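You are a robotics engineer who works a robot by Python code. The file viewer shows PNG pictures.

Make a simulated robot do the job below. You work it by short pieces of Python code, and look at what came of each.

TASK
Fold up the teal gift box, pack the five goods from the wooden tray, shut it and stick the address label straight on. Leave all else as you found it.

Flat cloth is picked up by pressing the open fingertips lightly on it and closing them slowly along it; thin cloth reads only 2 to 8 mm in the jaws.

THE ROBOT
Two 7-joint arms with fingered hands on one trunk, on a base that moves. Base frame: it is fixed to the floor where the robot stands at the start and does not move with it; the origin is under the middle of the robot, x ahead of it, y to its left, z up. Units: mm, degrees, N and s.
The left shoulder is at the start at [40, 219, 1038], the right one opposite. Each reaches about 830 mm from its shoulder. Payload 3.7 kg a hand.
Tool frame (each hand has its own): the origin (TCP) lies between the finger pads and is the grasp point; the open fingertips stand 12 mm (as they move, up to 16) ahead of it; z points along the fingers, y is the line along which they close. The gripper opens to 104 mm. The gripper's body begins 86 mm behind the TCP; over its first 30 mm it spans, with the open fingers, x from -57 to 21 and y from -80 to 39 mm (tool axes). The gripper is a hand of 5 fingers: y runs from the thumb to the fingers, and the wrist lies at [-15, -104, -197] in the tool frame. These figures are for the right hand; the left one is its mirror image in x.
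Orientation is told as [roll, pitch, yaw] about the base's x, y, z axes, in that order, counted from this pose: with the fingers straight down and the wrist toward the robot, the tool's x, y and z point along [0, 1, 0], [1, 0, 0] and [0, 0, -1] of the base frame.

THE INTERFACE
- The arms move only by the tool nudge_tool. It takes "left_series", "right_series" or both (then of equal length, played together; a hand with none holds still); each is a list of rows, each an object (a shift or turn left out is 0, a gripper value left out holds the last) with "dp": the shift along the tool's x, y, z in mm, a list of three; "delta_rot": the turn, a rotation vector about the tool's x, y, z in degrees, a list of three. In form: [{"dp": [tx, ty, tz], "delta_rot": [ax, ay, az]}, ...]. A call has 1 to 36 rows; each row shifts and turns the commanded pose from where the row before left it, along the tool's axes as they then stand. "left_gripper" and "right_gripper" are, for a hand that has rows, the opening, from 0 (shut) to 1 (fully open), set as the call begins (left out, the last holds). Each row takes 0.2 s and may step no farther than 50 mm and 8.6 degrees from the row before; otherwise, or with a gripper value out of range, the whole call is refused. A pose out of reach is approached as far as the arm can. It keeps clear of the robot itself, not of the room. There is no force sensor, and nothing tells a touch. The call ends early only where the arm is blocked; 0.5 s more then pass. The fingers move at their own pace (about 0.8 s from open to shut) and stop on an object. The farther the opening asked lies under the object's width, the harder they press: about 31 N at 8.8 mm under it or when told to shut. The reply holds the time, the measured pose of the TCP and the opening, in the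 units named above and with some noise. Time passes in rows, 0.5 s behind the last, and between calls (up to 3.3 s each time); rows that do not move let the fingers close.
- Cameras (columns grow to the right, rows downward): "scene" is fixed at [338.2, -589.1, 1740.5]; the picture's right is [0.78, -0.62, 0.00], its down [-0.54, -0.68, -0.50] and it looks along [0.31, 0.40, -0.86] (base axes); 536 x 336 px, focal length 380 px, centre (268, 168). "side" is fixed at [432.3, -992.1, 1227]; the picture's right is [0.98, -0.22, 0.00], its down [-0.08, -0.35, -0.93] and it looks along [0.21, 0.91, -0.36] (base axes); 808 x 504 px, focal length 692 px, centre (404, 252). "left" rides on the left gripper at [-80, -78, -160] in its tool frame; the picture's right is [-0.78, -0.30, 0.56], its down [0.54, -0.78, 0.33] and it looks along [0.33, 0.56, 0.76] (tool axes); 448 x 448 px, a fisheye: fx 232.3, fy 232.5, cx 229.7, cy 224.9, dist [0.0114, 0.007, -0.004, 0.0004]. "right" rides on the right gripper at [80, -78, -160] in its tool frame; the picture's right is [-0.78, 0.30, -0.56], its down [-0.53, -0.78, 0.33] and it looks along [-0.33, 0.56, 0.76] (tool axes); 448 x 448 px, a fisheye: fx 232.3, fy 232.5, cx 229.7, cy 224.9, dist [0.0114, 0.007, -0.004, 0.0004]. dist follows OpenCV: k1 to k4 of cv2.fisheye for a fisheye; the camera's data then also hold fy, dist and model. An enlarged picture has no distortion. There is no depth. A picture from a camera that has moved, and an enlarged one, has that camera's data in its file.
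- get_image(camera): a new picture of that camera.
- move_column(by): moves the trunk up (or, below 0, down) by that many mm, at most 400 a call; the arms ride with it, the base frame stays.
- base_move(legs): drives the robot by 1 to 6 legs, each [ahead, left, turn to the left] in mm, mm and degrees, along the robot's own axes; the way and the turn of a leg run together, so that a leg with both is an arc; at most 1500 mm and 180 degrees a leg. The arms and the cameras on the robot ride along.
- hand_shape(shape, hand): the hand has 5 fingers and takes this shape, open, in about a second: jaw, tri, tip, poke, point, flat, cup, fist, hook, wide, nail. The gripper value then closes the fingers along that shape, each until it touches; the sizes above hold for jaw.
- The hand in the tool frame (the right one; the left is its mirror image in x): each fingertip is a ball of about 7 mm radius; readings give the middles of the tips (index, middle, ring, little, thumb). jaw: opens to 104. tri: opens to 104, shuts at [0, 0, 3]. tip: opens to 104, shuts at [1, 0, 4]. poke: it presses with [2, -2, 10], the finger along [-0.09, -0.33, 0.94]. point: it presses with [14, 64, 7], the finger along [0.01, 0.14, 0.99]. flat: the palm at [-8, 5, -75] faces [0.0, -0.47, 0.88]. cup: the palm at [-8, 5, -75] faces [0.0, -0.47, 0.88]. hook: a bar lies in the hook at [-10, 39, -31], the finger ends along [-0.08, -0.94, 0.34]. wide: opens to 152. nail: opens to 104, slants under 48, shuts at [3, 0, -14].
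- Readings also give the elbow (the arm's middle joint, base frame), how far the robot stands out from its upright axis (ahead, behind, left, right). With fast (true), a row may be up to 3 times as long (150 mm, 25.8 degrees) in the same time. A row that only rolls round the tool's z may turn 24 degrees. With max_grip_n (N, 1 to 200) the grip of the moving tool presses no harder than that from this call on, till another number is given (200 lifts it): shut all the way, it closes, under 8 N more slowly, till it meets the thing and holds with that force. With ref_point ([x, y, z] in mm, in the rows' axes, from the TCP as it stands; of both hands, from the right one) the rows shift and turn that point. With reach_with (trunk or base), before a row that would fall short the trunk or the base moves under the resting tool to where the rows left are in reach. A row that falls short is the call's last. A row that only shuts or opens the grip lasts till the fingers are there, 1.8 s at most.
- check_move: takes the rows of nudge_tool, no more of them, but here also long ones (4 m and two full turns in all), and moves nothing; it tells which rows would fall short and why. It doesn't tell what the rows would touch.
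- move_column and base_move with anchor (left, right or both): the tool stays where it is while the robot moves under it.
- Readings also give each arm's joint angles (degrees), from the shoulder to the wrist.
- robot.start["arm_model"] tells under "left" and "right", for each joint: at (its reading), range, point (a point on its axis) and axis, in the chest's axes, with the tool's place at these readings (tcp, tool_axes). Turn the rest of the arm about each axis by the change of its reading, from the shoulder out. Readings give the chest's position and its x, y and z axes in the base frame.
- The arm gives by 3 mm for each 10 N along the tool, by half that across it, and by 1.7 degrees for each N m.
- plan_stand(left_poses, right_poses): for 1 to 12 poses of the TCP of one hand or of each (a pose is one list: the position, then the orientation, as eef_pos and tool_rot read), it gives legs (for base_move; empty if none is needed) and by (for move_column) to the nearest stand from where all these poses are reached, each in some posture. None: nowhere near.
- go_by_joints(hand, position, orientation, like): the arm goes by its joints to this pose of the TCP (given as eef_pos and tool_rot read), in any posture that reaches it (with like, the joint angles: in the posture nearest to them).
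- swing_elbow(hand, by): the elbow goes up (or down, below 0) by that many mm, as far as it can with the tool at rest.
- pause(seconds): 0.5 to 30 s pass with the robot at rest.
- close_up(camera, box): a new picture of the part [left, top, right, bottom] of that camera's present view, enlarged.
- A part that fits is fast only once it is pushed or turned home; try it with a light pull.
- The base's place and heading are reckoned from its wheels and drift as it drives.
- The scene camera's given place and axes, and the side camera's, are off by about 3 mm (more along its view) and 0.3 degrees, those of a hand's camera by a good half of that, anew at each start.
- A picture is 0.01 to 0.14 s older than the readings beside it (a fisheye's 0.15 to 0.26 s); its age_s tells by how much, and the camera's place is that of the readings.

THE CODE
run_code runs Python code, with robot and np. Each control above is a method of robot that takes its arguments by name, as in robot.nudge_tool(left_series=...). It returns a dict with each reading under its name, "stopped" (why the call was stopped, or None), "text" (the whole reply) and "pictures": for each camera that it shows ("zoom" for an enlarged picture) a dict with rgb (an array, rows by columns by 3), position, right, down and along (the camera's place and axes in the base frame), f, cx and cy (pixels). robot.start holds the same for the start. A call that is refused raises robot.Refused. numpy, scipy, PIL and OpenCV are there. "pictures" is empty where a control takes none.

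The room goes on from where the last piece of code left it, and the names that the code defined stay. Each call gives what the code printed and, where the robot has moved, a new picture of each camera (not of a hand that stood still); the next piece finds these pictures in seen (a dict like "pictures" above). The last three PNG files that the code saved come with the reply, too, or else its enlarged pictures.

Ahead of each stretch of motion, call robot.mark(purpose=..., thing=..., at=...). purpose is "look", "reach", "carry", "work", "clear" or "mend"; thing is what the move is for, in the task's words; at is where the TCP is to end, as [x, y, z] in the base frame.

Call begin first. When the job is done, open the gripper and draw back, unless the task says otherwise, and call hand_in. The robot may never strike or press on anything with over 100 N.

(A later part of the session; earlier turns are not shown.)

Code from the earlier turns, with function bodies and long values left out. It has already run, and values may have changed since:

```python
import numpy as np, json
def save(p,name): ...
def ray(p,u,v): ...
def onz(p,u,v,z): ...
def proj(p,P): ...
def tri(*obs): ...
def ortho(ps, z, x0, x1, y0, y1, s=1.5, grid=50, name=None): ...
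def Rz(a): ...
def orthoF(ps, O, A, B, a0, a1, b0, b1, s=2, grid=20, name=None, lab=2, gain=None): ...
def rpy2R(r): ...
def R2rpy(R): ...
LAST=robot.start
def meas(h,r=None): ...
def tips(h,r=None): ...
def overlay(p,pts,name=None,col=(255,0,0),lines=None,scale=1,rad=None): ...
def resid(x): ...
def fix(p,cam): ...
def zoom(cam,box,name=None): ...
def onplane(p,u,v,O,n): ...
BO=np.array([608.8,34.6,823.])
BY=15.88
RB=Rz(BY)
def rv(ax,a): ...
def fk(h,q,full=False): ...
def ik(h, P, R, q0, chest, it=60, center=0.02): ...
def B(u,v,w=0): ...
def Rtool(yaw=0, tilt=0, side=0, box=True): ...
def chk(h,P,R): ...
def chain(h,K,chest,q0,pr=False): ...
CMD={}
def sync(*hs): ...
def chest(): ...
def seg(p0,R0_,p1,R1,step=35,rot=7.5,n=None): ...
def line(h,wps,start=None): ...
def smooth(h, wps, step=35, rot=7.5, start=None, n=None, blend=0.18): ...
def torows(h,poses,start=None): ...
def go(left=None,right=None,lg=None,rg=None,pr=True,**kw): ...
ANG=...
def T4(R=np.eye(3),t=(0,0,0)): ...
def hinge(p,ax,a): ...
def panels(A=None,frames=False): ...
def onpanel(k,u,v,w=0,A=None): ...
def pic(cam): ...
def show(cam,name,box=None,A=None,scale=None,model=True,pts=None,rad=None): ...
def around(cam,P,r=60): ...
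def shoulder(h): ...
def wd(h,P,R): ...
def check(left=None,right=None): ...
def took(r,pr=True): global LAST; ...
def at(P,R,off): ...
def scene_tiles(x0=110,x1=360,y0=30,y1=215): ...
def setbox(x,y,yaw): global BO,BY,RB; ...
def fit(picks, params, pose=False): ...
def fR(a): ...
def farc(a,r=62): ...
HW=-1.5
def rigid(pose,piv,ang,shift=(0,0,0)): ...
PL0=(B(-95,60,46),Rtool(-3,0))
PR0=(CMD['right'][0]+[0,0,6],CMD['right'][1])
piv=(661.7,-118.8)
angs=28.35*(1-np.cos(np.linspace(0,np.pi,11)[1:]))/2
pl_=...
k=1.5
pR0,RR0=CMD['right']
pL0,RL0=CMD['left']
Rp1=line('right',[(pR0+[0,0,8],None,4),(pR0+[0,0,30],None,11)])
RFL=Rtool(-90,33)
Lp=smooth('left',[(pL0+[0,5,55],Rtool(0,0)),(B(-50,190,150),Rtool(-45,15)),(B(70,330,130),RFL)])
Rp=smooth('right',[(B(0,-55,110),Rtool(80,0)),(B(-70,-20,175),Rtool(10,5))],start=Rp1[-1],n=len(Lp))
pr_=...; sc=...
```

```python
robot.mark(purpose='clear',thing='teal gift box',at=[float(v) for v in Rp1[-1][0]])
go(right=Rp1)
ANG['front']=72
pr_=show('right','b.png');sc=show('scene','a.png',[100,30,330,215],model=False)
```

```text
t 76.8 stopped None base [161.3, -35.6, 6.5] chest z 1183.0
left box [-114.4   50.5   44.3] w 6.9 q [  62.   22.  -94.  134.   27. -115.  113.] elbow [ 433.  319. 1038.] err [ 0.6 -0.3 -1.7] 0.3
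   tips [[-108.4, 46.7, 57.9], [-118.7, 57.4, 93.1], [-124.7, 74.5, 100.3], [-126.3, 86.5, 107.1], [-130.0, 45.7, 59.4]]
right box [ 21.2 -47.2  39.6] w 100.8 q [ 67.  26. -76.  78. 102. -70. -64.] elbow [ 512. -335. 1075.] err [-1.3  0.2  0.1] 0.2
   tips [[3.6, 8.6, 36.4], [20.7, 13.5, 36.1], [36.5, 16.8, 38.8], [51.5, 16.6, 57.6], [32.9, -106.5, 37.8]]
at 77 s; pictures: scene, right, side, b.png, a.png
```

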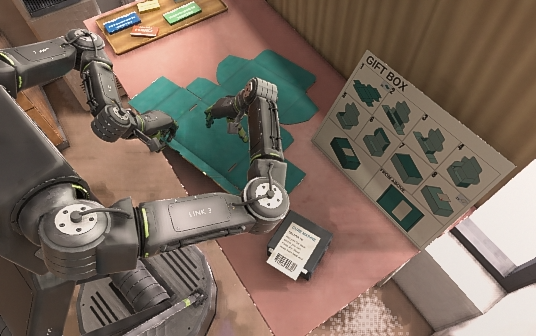

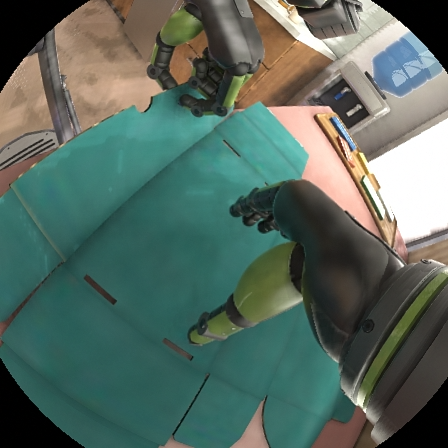

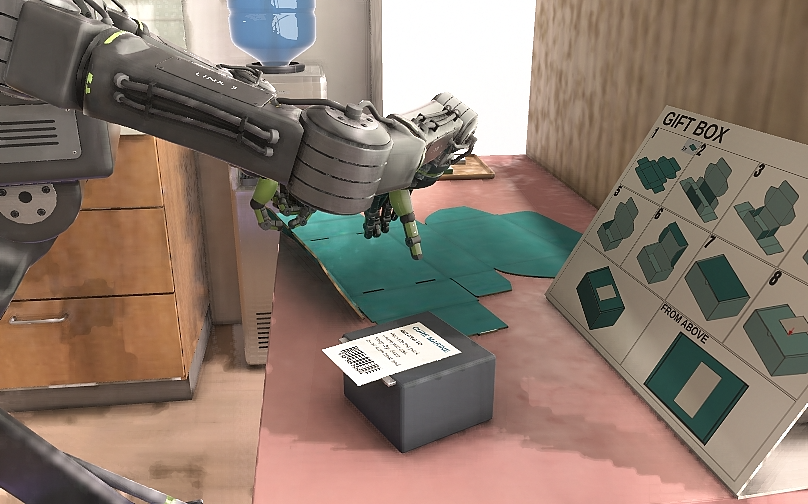

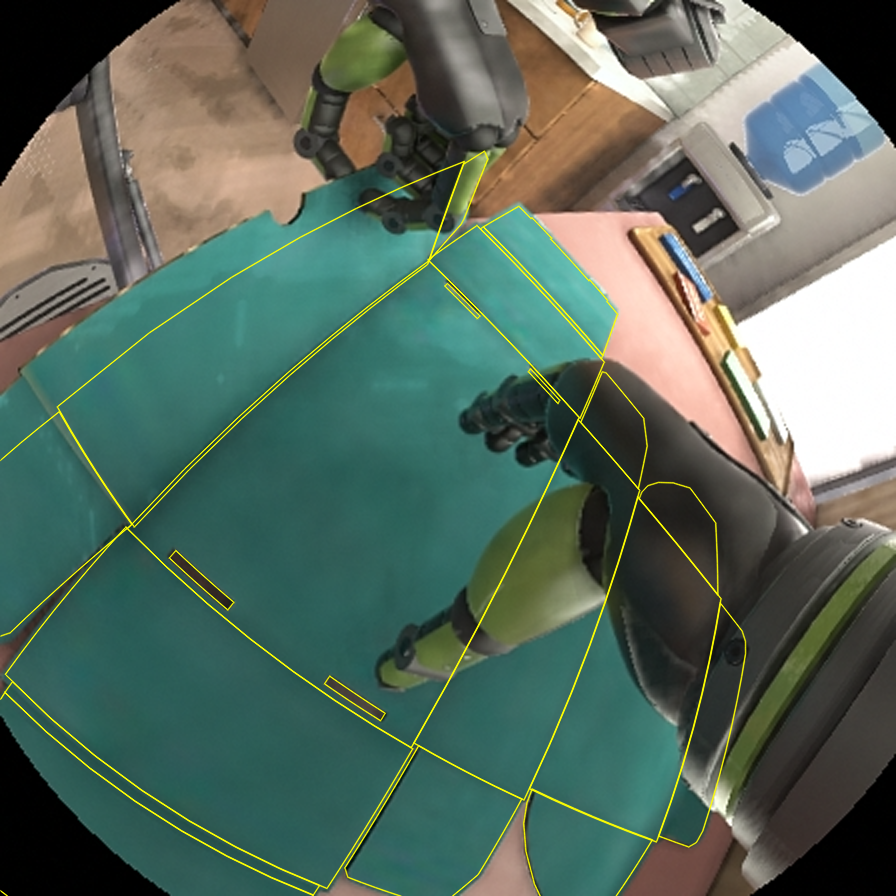

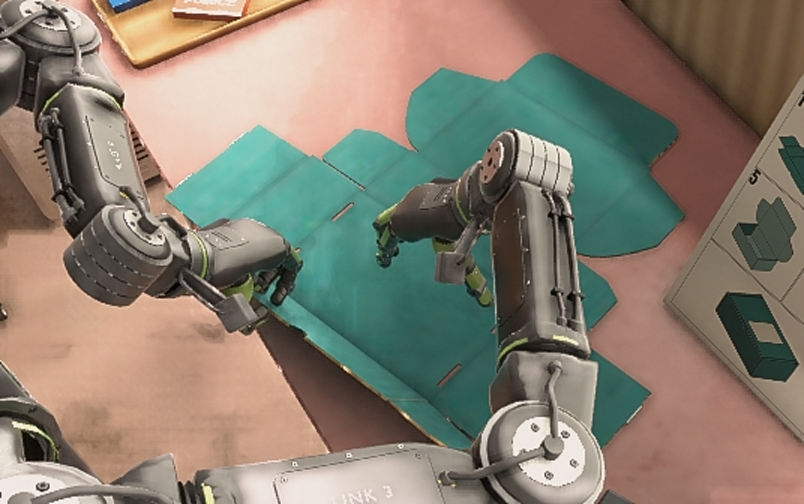

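```python
RFL=Rtool(-90,33)
Lp=smooth('left',[(B(-96,52,50),RL0),(B(-90,62,100),Rtool(0,0)),(B(-10,170,140),Rtool(-45,10)),(B(80,320,140),RFL)],step=32)
Rp=smooth('right',[(B(15,-60,100),Rtool(95,0)),(B(-10,-60,150),Rtool(60,0)),(B(-75,-10,175),Rtool(5,5))],n=len(Lp)+2)
print([float(wd('left',*p)) for p in Lp],[float(wd('right',*p)) for p in Rp])
if check(Lp,Rp):
    robot.mark(purpose='reach',thing='teal gift box, back wall',at=[float(v) for v in Lp[-1][0]])
    go(Lp,Rp,lg=0.42,rg=0.6)
    ANG['front']=76
    pr_=show('right','b.png');sc=show('scene','a.png',[100,30,330,215]);ps_=show('side','c.png',[240,190,480,350])
```

```text
[285.0, 267.0, 254.0, 243.0, 238.0, 241.0, 252.0, 271.0, 293.0, 322.0, 355.0, 392.0, 431.0, 472.0, 514.0, 556.0] [485.0, 472.0, 459.0, 444.0, 429.0, 413.0, 398.0, 383.0, 368.0, 352.0, 337.0, 323.0, 309.0, 298.0, 289.0, 281.0, 277.0, 276.0]
check 18 rows: ok
t 81.6 stopped None base [161.3, -35.6, 6.5] chest z 1179.7
left box [ 80.1 320.2 137.9] w 43.0 q [ 66.  60. -70.  57. 151. -87. -98.] elbow [ 308.  472. 1117.] err [ 0.1  0.2 -2.1] 0.3
   tips [[78.5, 303.3, 165.8], [88.1, 348.8, 175.7], [105.0, 355.7, 180.1], [116.9, 360.7, 185.2], [79.5, 353.0, 134.2]]
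right box [-75.6  -9.5 176.4] w 61.5 q [  83.   23.  -82.  134.   46. -103.   92.] elbow [ 535. -318. 1140.] err [-0.6  0.5  1.4] 0.3
   tips [[-38.1, -0.7, 175.9], [-37.0, -16.4, 176.2], [-33.8, -33.6, 179.6], [-31.8, -49.0, 192.6], [-114.2, -12.1, 170.0]]
at 82 s; pictures: scene, right, left, side, b.png, a.png, c.png
```

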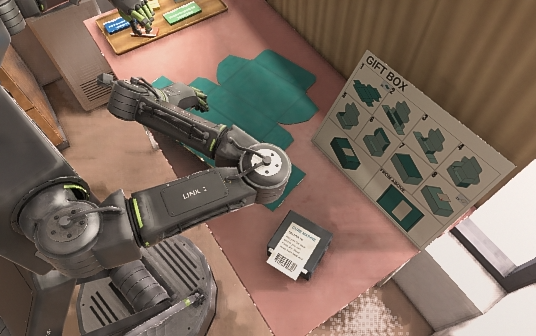

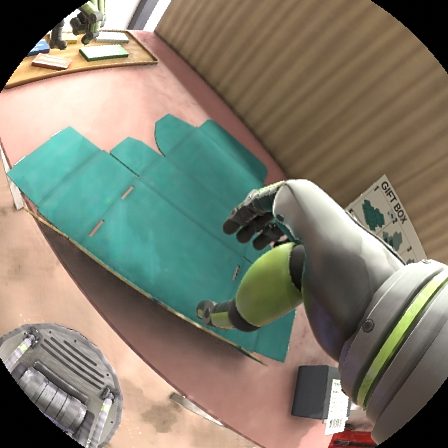

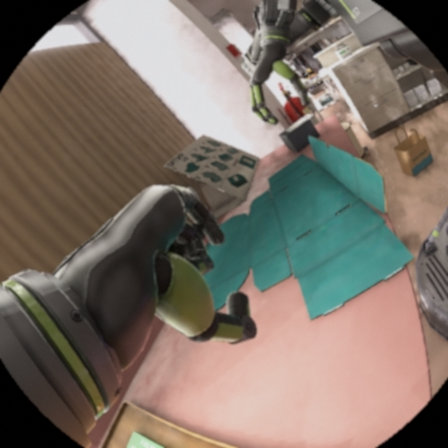

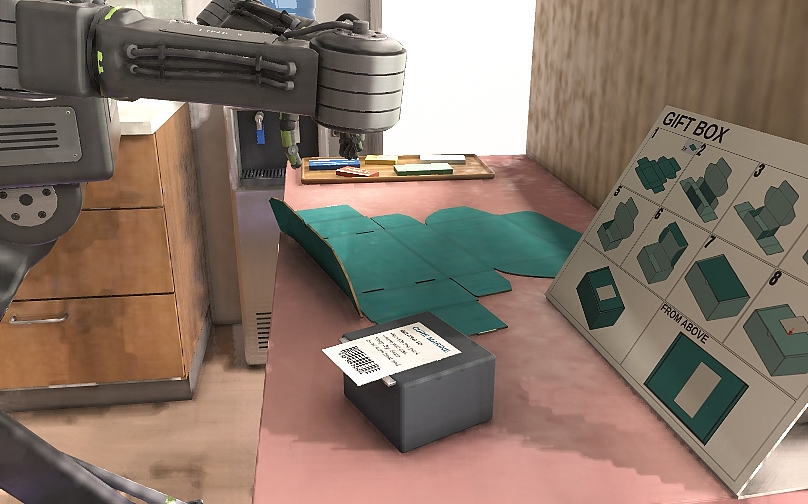

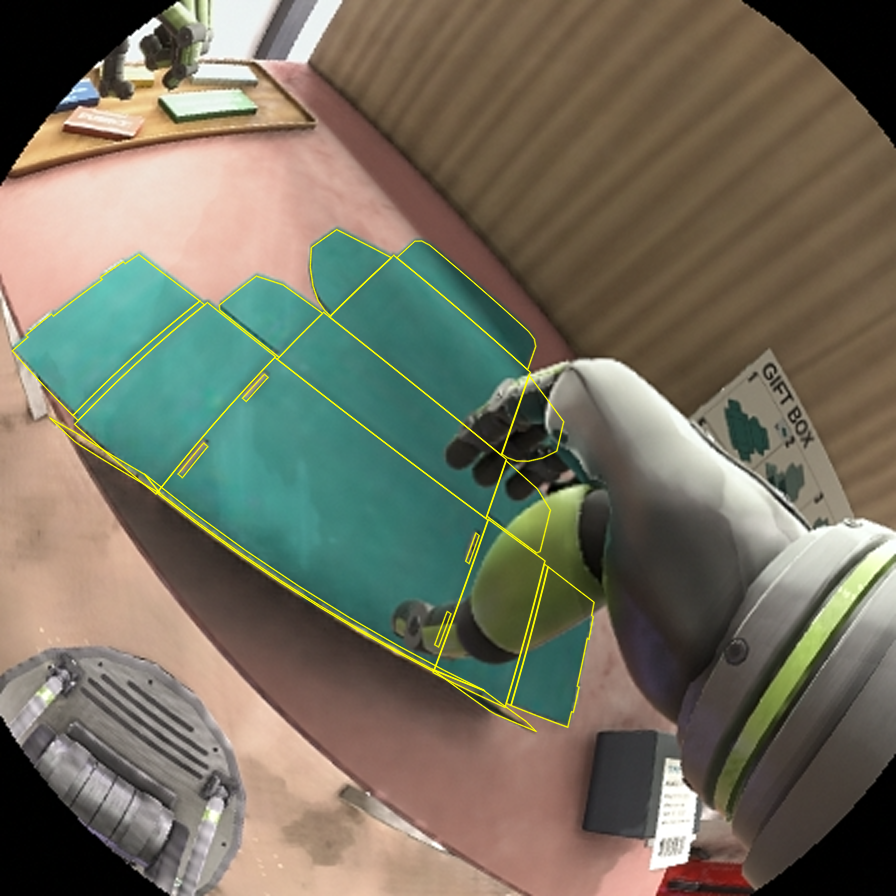

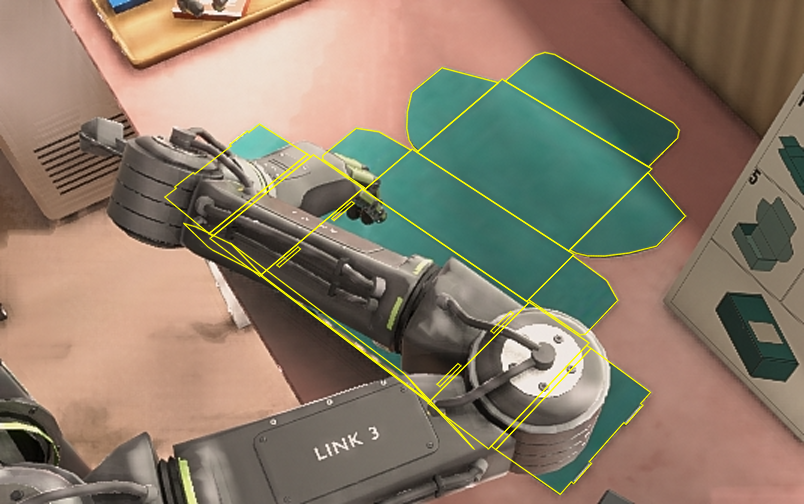

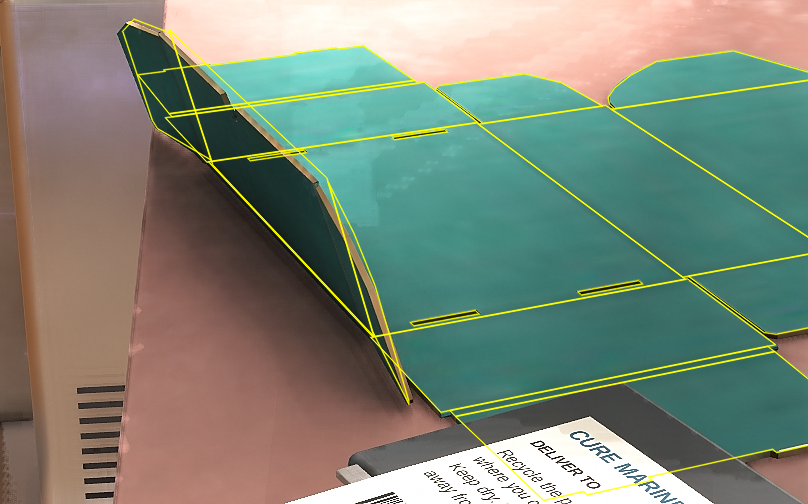

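```python
ANG['front']=73.5
robot.mark(purpose='reach',thing='teal gift box, back wall',at=[float(v) for v in CMD['left'][0]-[0,0,45]])
took(robot.hand_shape(shape='flat',hand='left'),False)
took(robot.move_column(by=-45))
for h in CMD: CMD[h]=(CMD[h][0]-[0,0,45],CMD[h][1])
took(LAST);print(LAST['left_fingertips'])
T=tips('left')
show('scene','a.png',[60,0,220,100],pts=T,rad=7,model=False);show('side','b.png',[230,60,450,220],pts=T,rad=7,model=False);show('left','c.png',pts=T,rad=7)
```

```text
t 83.7 stopped None base [161.3, -35.6, 6.5] chest z 1136.4
left box [ 81.2 321.1  93.3] w 96.0 q [ 65.  60. -70.  56. 151. -87. -98.] elbow [ 308.  472. 1074.] err [  1.2   1.1 -46.7] 0.3
   tips [[68.7, 253.4, 165.5], [91.3, 243.2, 165.6], [114.2, 251.7, 166.9], [136.4, 278.0, 164.4], [41.2, 300.1, 163.5]]
right box [-77.  -11.3 132.6] w 61.5 q [  83.   23.  -82.  134.   46. -103.   92.] elbow [ 535. -317. 1102.] err [ -2.   -1.3 -42.4] 0.3
   tips [[-39.5, -2.6, 132.1], [-38.3, -18.3, 132.4], [-35.1, -35.5, 135.9], [-33.2, -50.9, 148.8], [-115.6, -14.0, 126.2]]
t 83.7 stopped None base [161.3, -35.6, 6.5] chest z 1136.4
left box [ 81.2 321.1  93.3] w 96.0 q [ 65.  60. -70.  56. 151. -87. -98.] elbow [ 308.  472. 1074.] err [ 1.2  1.1 -1.7] 0.3
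   tips [[68.7, 253.4, 165.5], [91.3, 243.2, 165.6], [114.2, 251.7, 166.9], [136.4, 278.0, 164.4], [41.2, 300.1, 163.5]]
right box [-77.  -11.3 132.6] w 61.5 q [  83.   23.  -82.  134.   46. -103.   92.] elbow [ 535. -317. 1102.] err [-2.  -1.3  2.6] 0.3
   tips [[-39.5, -2.6, 132.1], [-38.3, -18.3, 132.4], [-35.1, -35.5, 135.9], [-33.2, -50.9, 148.8], [-115.6, -14.0, 126.2]]
[[-12.2, 96.2, -23.7], [10.4, 104.7, -18.2], [33.3, 98.2, -23.8], [55.5, 74.7, -36.0], [-39.7, 56.0, -47.6]]
at 84 s; pictures: scene, right, left, side, a.png, b.png, c.png
```

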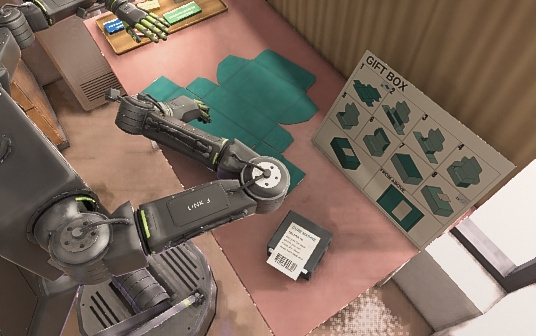

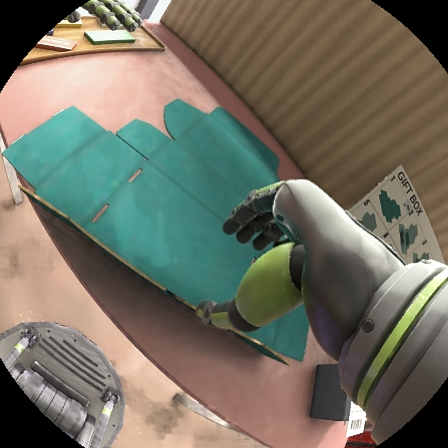

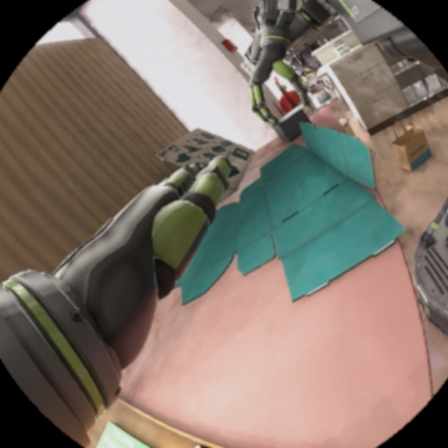

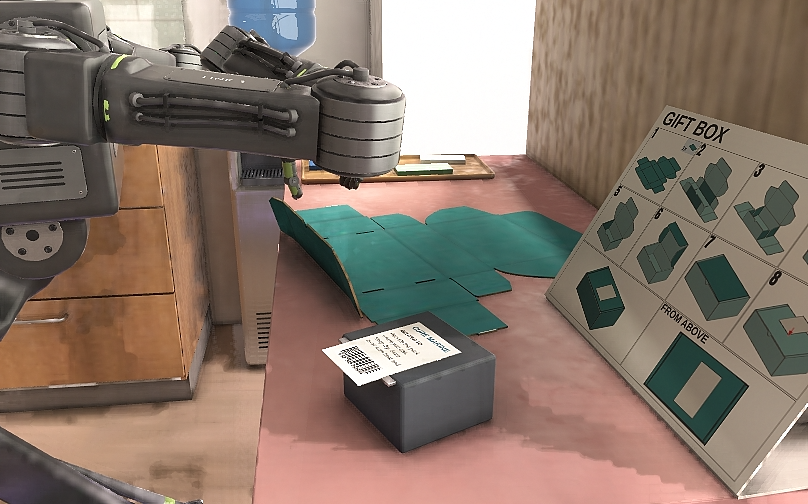

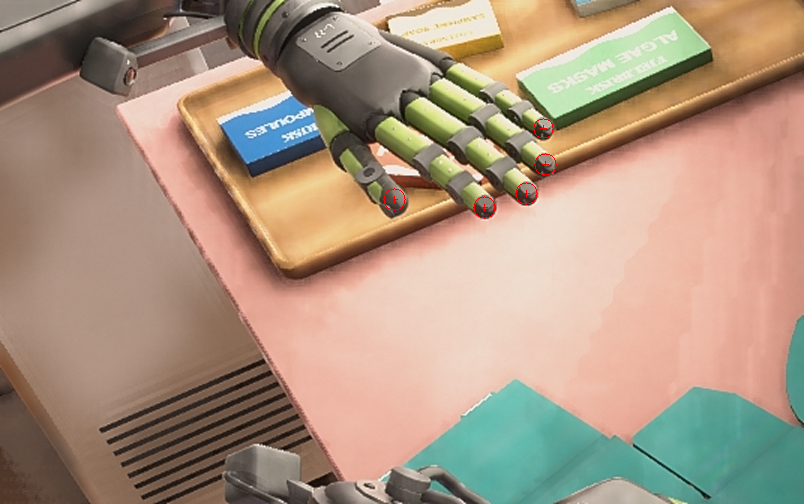

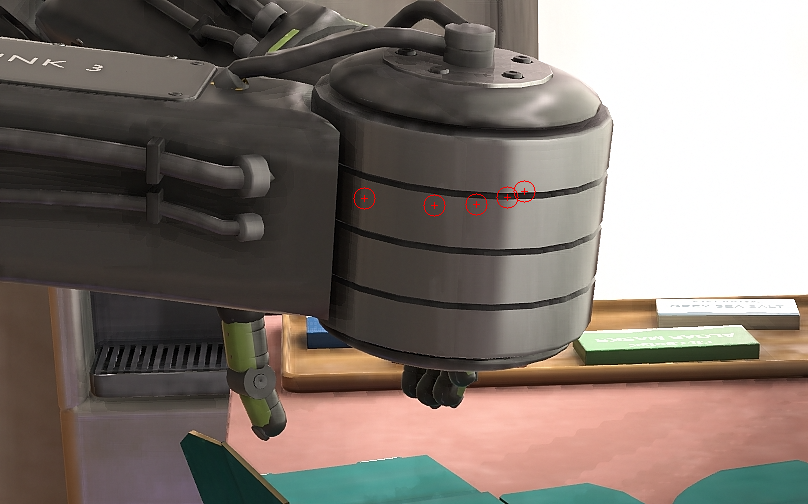

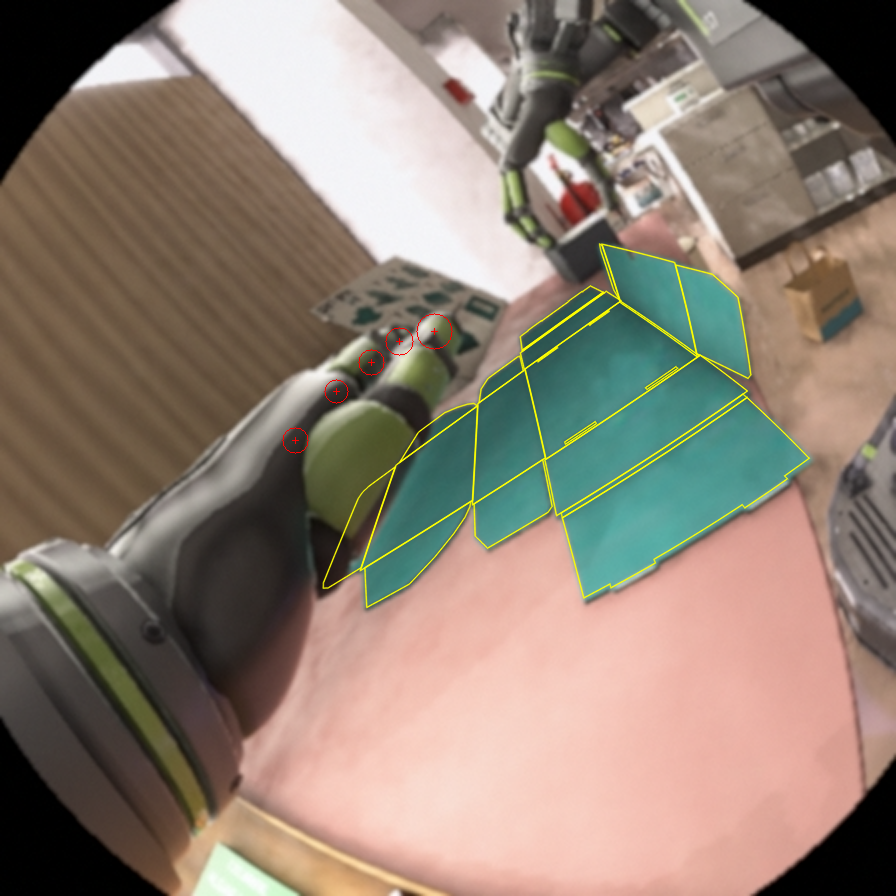

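```python
FI=np.array([-12.2,96.2,-23.7]);FM=np.array([10.4,104.7,-18.2])
RP=Rtool(-90,24,0)
for side in (0,-3,3):
    R=rv(RB[:,1],side)@RP;p=at(B(116,108,7.5),R,FI)[0]
    print(side,((p+np.array(LAST['left_fingertips'])@R.T-BO)@RB).round(1).tolist(),((p+R@[-80,-78,-160]-BO)@RB).round(),wd('left',p,R))
def swing(pose,s,piv=0):
    ax=RB[:,1];o=B(79,0,HW);Rr=rv(ax,s);return (o+Rr@(pose[0]-o),rv(ax,s-piv)@pose[1])
for v,side,pv in [(20,0,0),(20,0,15),(20,20,0),(10,30,0),(0,35,0)]:
    G=(onpanel('front',-131,v,-1.5),Rtool(0,16.5)@rv([0,1,0],side))
    pre=(G[0]-G[1][:,2]*45,G[1])
    P=line('right',[pre,G])+[swing(G,s,pv*s/66) for s in np.linspace(6,66,11)]
    print(v,side,pv,(RB.T@G[1][:,2]).round(2),((P[-1][0]-BO)@RB).round(),wd('right',*P[-1]),wd('right',*G));check(right=P)
```

```text
0 [[116.0, 108.0, 7.5], [138.6, 98.0, 5.9], [161.5, 106.2, 8.4], [183.7, 132.6, 10.0], [88.5, 154.4, 13.0]] [ 48. 323.  61.] 584.0
-3 [[116.0, 108.0, 7.5], [138.7, 98.0, 7.1], [161.4, 106.2, 10.8], [183.5, 132.6, 13.5], [88.3, 154.4, 11.5]] [ 45. 323.  58.] 580.0
3 [[116.0, 108.0, 7.5], [138.5, 98.0, 4.8], [161.5, 106.2, 6.0], [183.7, 132.6, 6.4], [88.8, 154.4, 14.4]] [ 51. 323.  65.] 588.0
20 0 0 [ 0.28  0.   -0.96] [ 54.  20. 177.] 598.0 280.0
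check 15 rows: ok
20 0 15 [ 0.28  0.   -0.96] [ 54.  20. 177.] 547.0 280.0
check 15 rows: ok
20 20 0 [ 0.27  0.34 -0.9 ] [ 54.  20. 177.] 566.0 251.0
check 17 rows: right hand would fall short: row 3, 4 (row 3: joint 4 at its end (1 is at the shoulder); short by 3.0 mm and 1.0 degrees; another posture of the arm reaches the last pose; with reach_with the robot looks for a place from which the rows are in reach)
right fingertips at the last pose, as now bent (base frame): [[675.0, 68.0, 970.0], [674.0, 53.0, 966.0], [677.0, 35.0, 964.0], [686.0, 18.0, 967.0], [627.0, 52.0, 1028.0]]
10 30 0 [ 0.25  0.5  -0.83] [ 54.  10. 177.] 545.0 247.0
check 18 rows: right hand would fall short: row 3, 4, 5 (row 3: joint 4 at its end (1 is at the shoulder); short by 5.0 mm and 2.0 degrees; another posture of the arm reaches the last pose; with reach_with the robot looks for a place from which the rows are in reach)
right fingertips at the last pose, as now bent (base frame): [[678.0, 60.0, 971.0], [675.0, 45.0, 966.0], [675.0, 27.0, 962.0], [683.0, 9.0, 962.0], [629.0, 43.0, 1029.0]]
0 35 0 [ 0.23  0.57 -0.79] [ 54.  -0. 177.] 534.0 248.0
check 18 rows: right hand would fall short: row 3, 4, 5 (row 3: joint 4 at its end (1 is at the shoulder); short by 9.0 mm and 5.0 degrees; another posture of the arm reaches the last pose; with reach_with the robot looks for a place from which the rows are in reach)
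right fingertips at the last pose, as now bent (base frame): [[680.0, 50.0, 971.0], [676.0, 36.0, 965.0], [675.0, 18.0, 960.0], [681.0, 0.0, 959.0], [631.0, 34.0, 1028.0]]
at 84 s; pictures: scene, side
```

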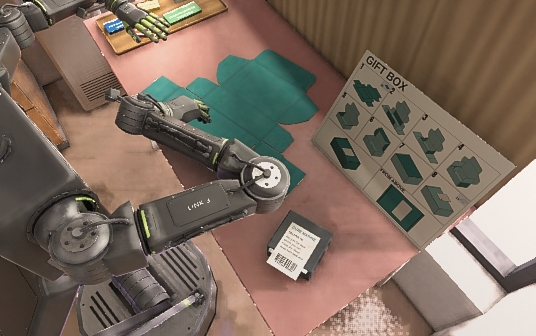

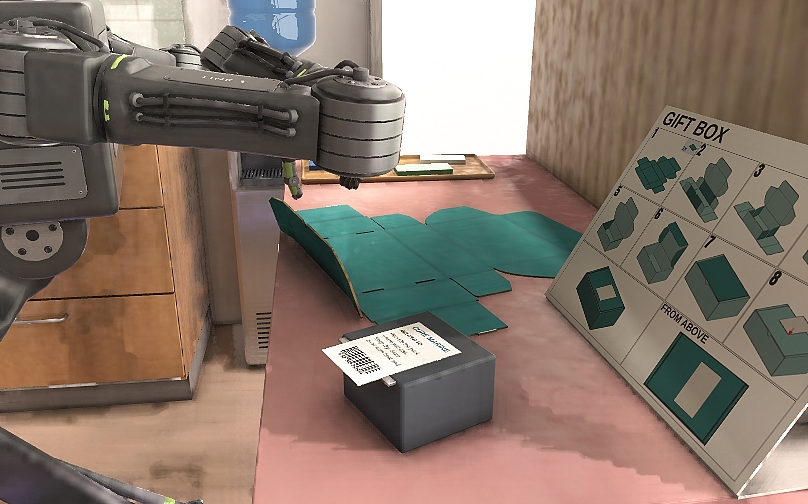

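```python
RP=rv(RB[:,1],-2)@Rtool(-90,24,0)
Lp=smooth('left',[at(B(110,150,70),RP,FI),at(B(119,113,22),RP,FI)],step=25)
Lp+=line('left',[at(B(119,113,3.5),RP,FI)+(6,)],start=Lp[-1])
G=(onpanel('front',-131,20,-1.5),Rtool(0,14))
Rp=smooth('right',[(G[0]-G[1][:,2]*50,G[1]),G],step=14)
if check(Lp,Rp):
    robot.mark(purpose='reach',thing='teal gift box, front wall',at=[float(v) for v in G[0]])
    go(Lp,Rp,rg=0.35)
    pr_=show('right','b.png');pl_=show('left','c.png')
```

```text
check 12 rows: ok
t 87.3 stopped None base [161.3, -35.6, 6.5] chest z 1137.4
left box [133.7 190.2 -57.2] w 0.0 q [  58.   34.  -69.   39.  138.  -74. -105.] elbow [ 394.  378. 1004.] err [ 0.4 -1.1 -0.4] 1.2
   tips [[118.9, 114.0, 5.1], [141.9, 102.1, 5.4], [164.2, 111.2, 7.3], [186.4, 137.6, 9.2], [89.6, 160.2, 6.8]]
right box [-95.1  19.9  48.1] w 34.7 q [  87.    9. -112.  133.   29. -104.  121.] elbow [ 539. -242. 1117.] err [-1.3 -0.1 -0.3] 0.2
   tips [[-70.8, 26.2, 50.3], [-70.8, 9.2, 50.7], [-70.3, -8.7, 54.3], [-70.5, -23.5, 67.0], [-119.2, 20.2, 39.1]]
at 87 s; pictures: scene, right, left, side, b.png, c.png
```

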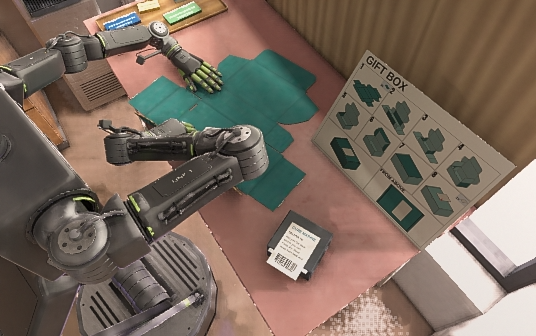

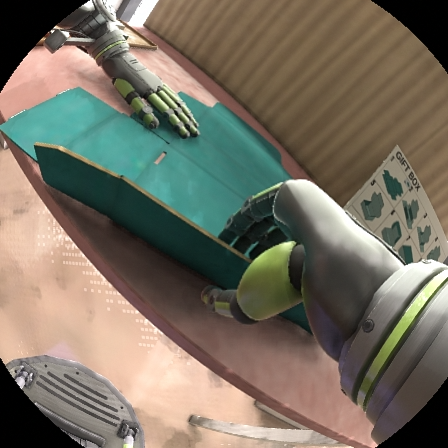

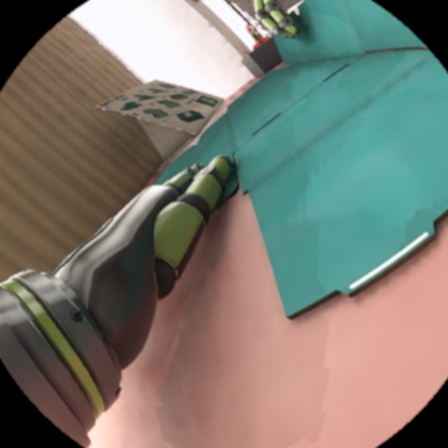

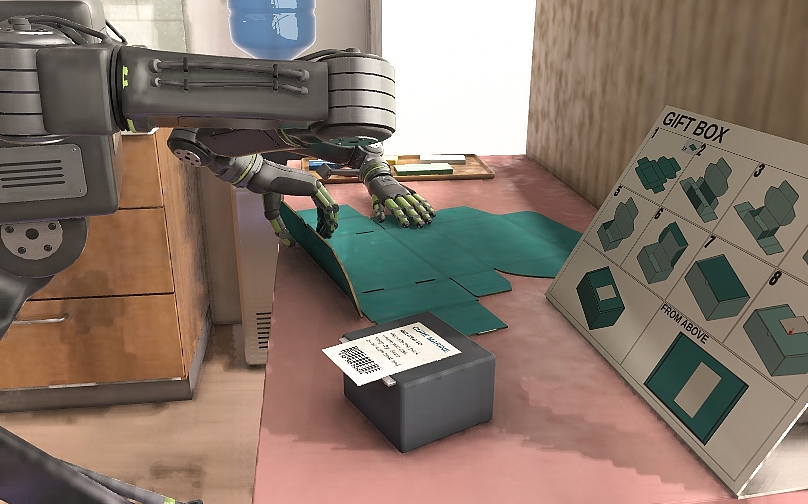

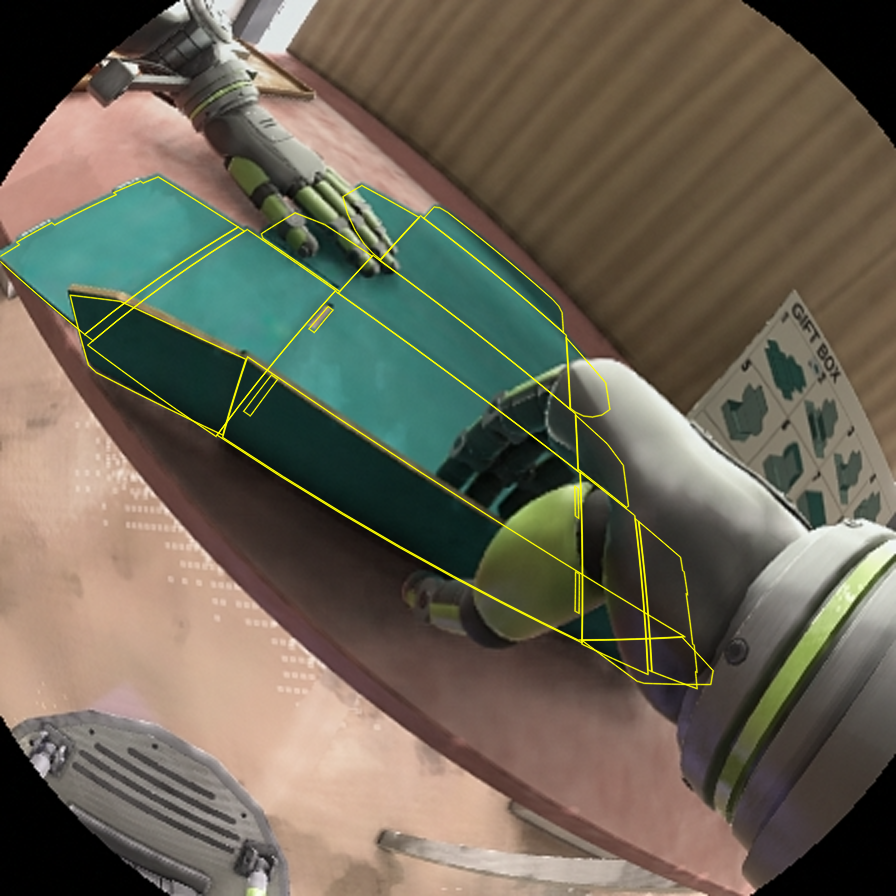

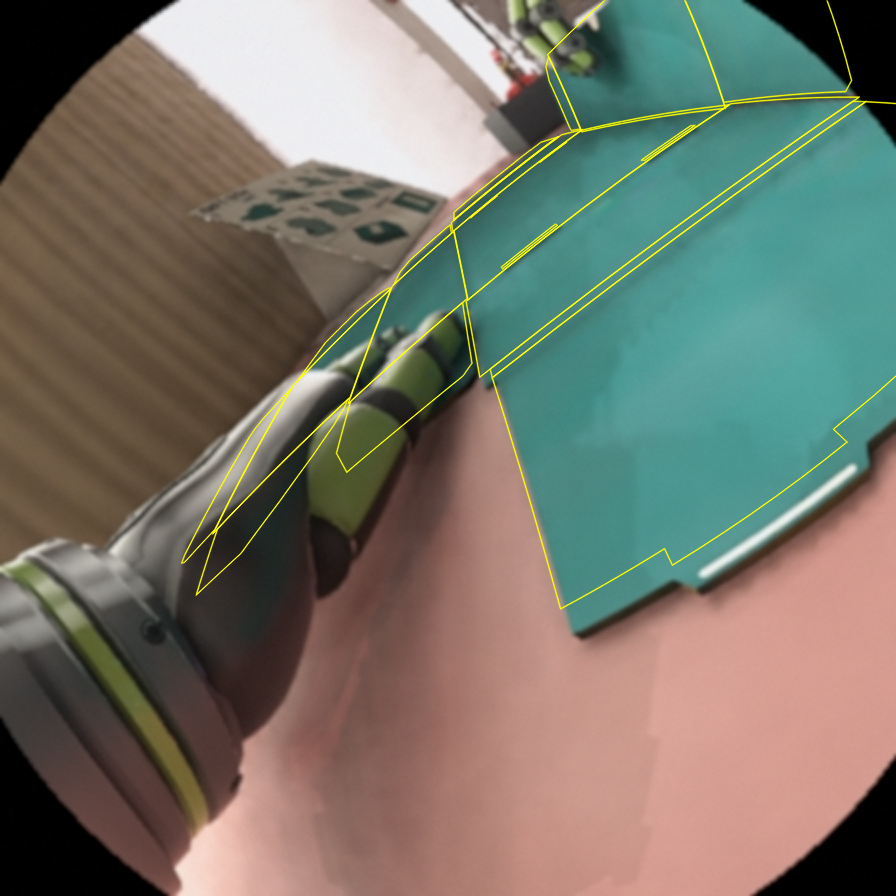

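```python
SW=[swing(G,s,6*s/66) for s in np.linspace(5.5,66,12)]
robot.mark(purpose='work',thing='teal gift box, back wall fold',at=[float(v) for v in SW[-1][0]])
go(right=[G]*3+SW[:7],rg=0.0,max_grip_n=8)
pl_=show('left','c.png',model=False)
```

```text
t 90.8 stopped None base [161.3, -35.6, 6.5] chest z 1137.4
left box [134.6 189.3 -54.3] w 0.0 q [  59.   35.  -69.   39.  138.  -74. -105.] elbow [ 390.  380. 1001.] err [ 1.2 -2.   2.5] 1.4
   tips [[120.8, 113.4, 9.2], [143.5, 102.1, 8.0], [165.7, 110.8, 10.4], [187.9, 137.2, 12.1], [92.8, 157.9, 11.0]]
right box [-26.2  21.5 146.7] w 0.0 q [ 95.  15. -86. 100.  80. -91.  79.] elbow [ 543. -275. 1170.] err [-1.   1.5  1.6] 0.6
   tips [[-21.6, 27.7, 141.1], [-22.1, 10.4, 141.1], [-20.1, -6.6, 144.3], [-16.4, -21.3, 156.5], [-33.8, 21.1, 146.9]]
at 91 s; pictures: scene, right, side, c.png
```

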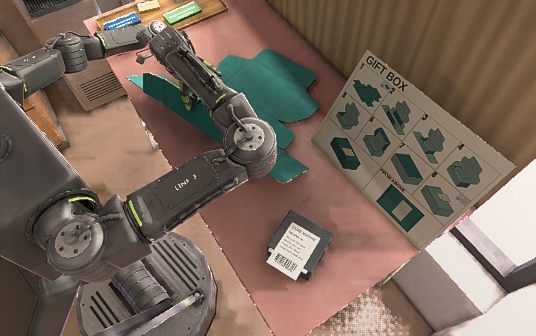

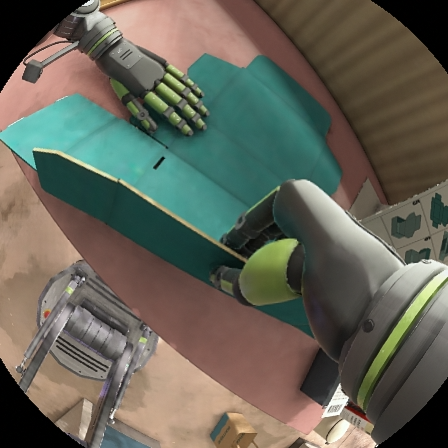

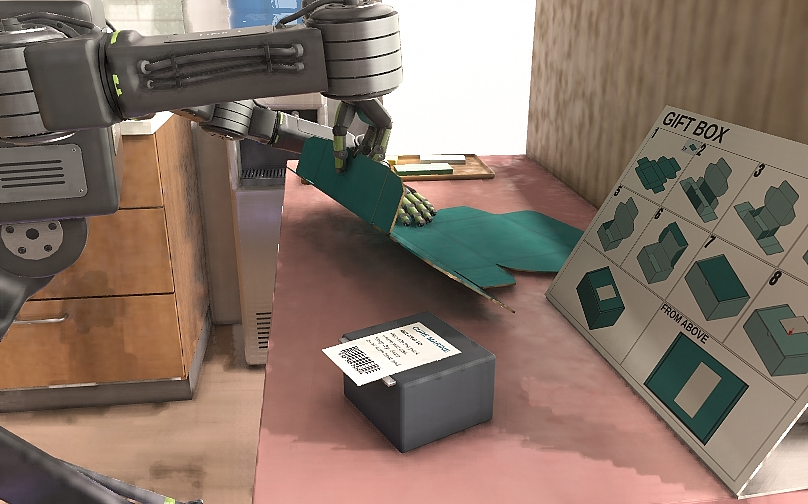

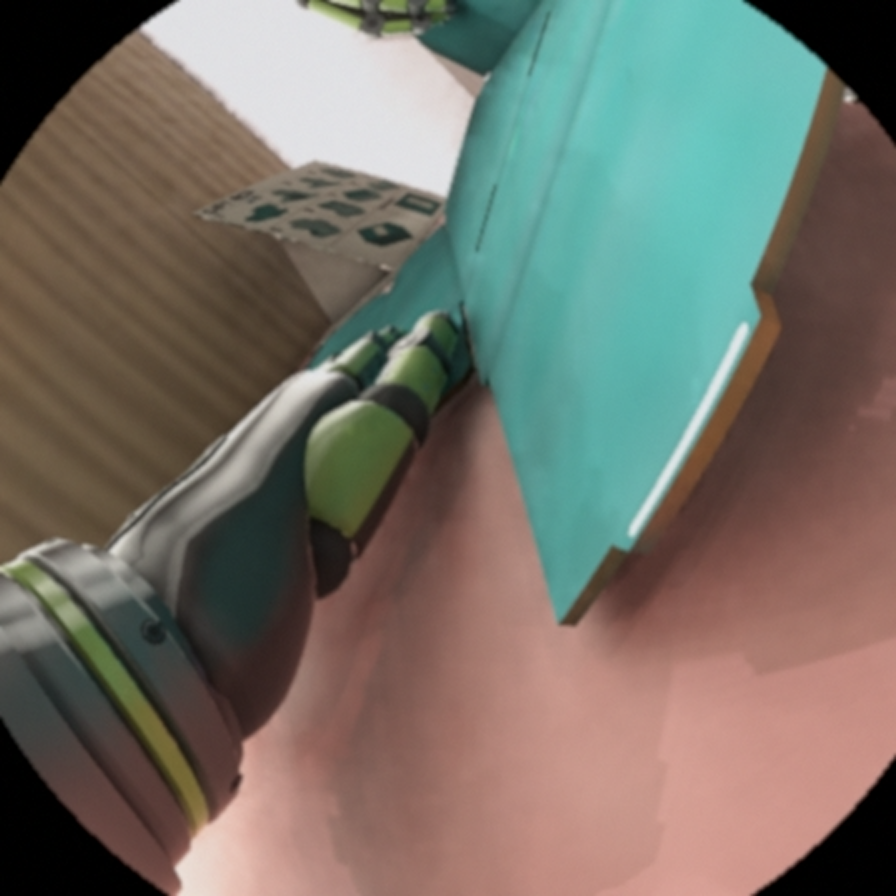

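```python
pl0=CMD['left']
go([(pl0[0]-[0,0,min(4,1.5*(i+1))],pl0[1]) for i in range(5)],SW[7:])
show('side','a.png',[300,100,600,330],model=False)
```

```text
t 92.4 stopped None base [161.3, -35.6, 6.5] chest z 1136.6
left box [134.2 189.8 -58. ] w 0.0 q [  58.   35.  -69.   39.  138.  -74. -105.] elbow [394. 377. 996.] err [ 0.9 -1.4  2.8] 1.5
   tips [[120.5, 114.0, 5.7], [142.3, 102.9, 6.3], [165.4, 111.6, 6.9], [187.5, 138.1, 8.6], [92.5, 159.3, 6.3]]
right box [ 55.9  18.3 177.2] w 0.0 q [  97.   -6.  -86.   40.   98. -104.   41.] elbow [ 531. -161. 1174.] err [ 1.6 -1.7  0.6] 0.3
   tips [[57.7, 24.6, 170.3], [57.2, 7.2, 170.4], [60.2, -9.7, 172.4], [68.7, -24.6, 181.9], [49.1, 18.0, 180.6]]
at 92 s; pictures: scene, right, left, side, a.png
```

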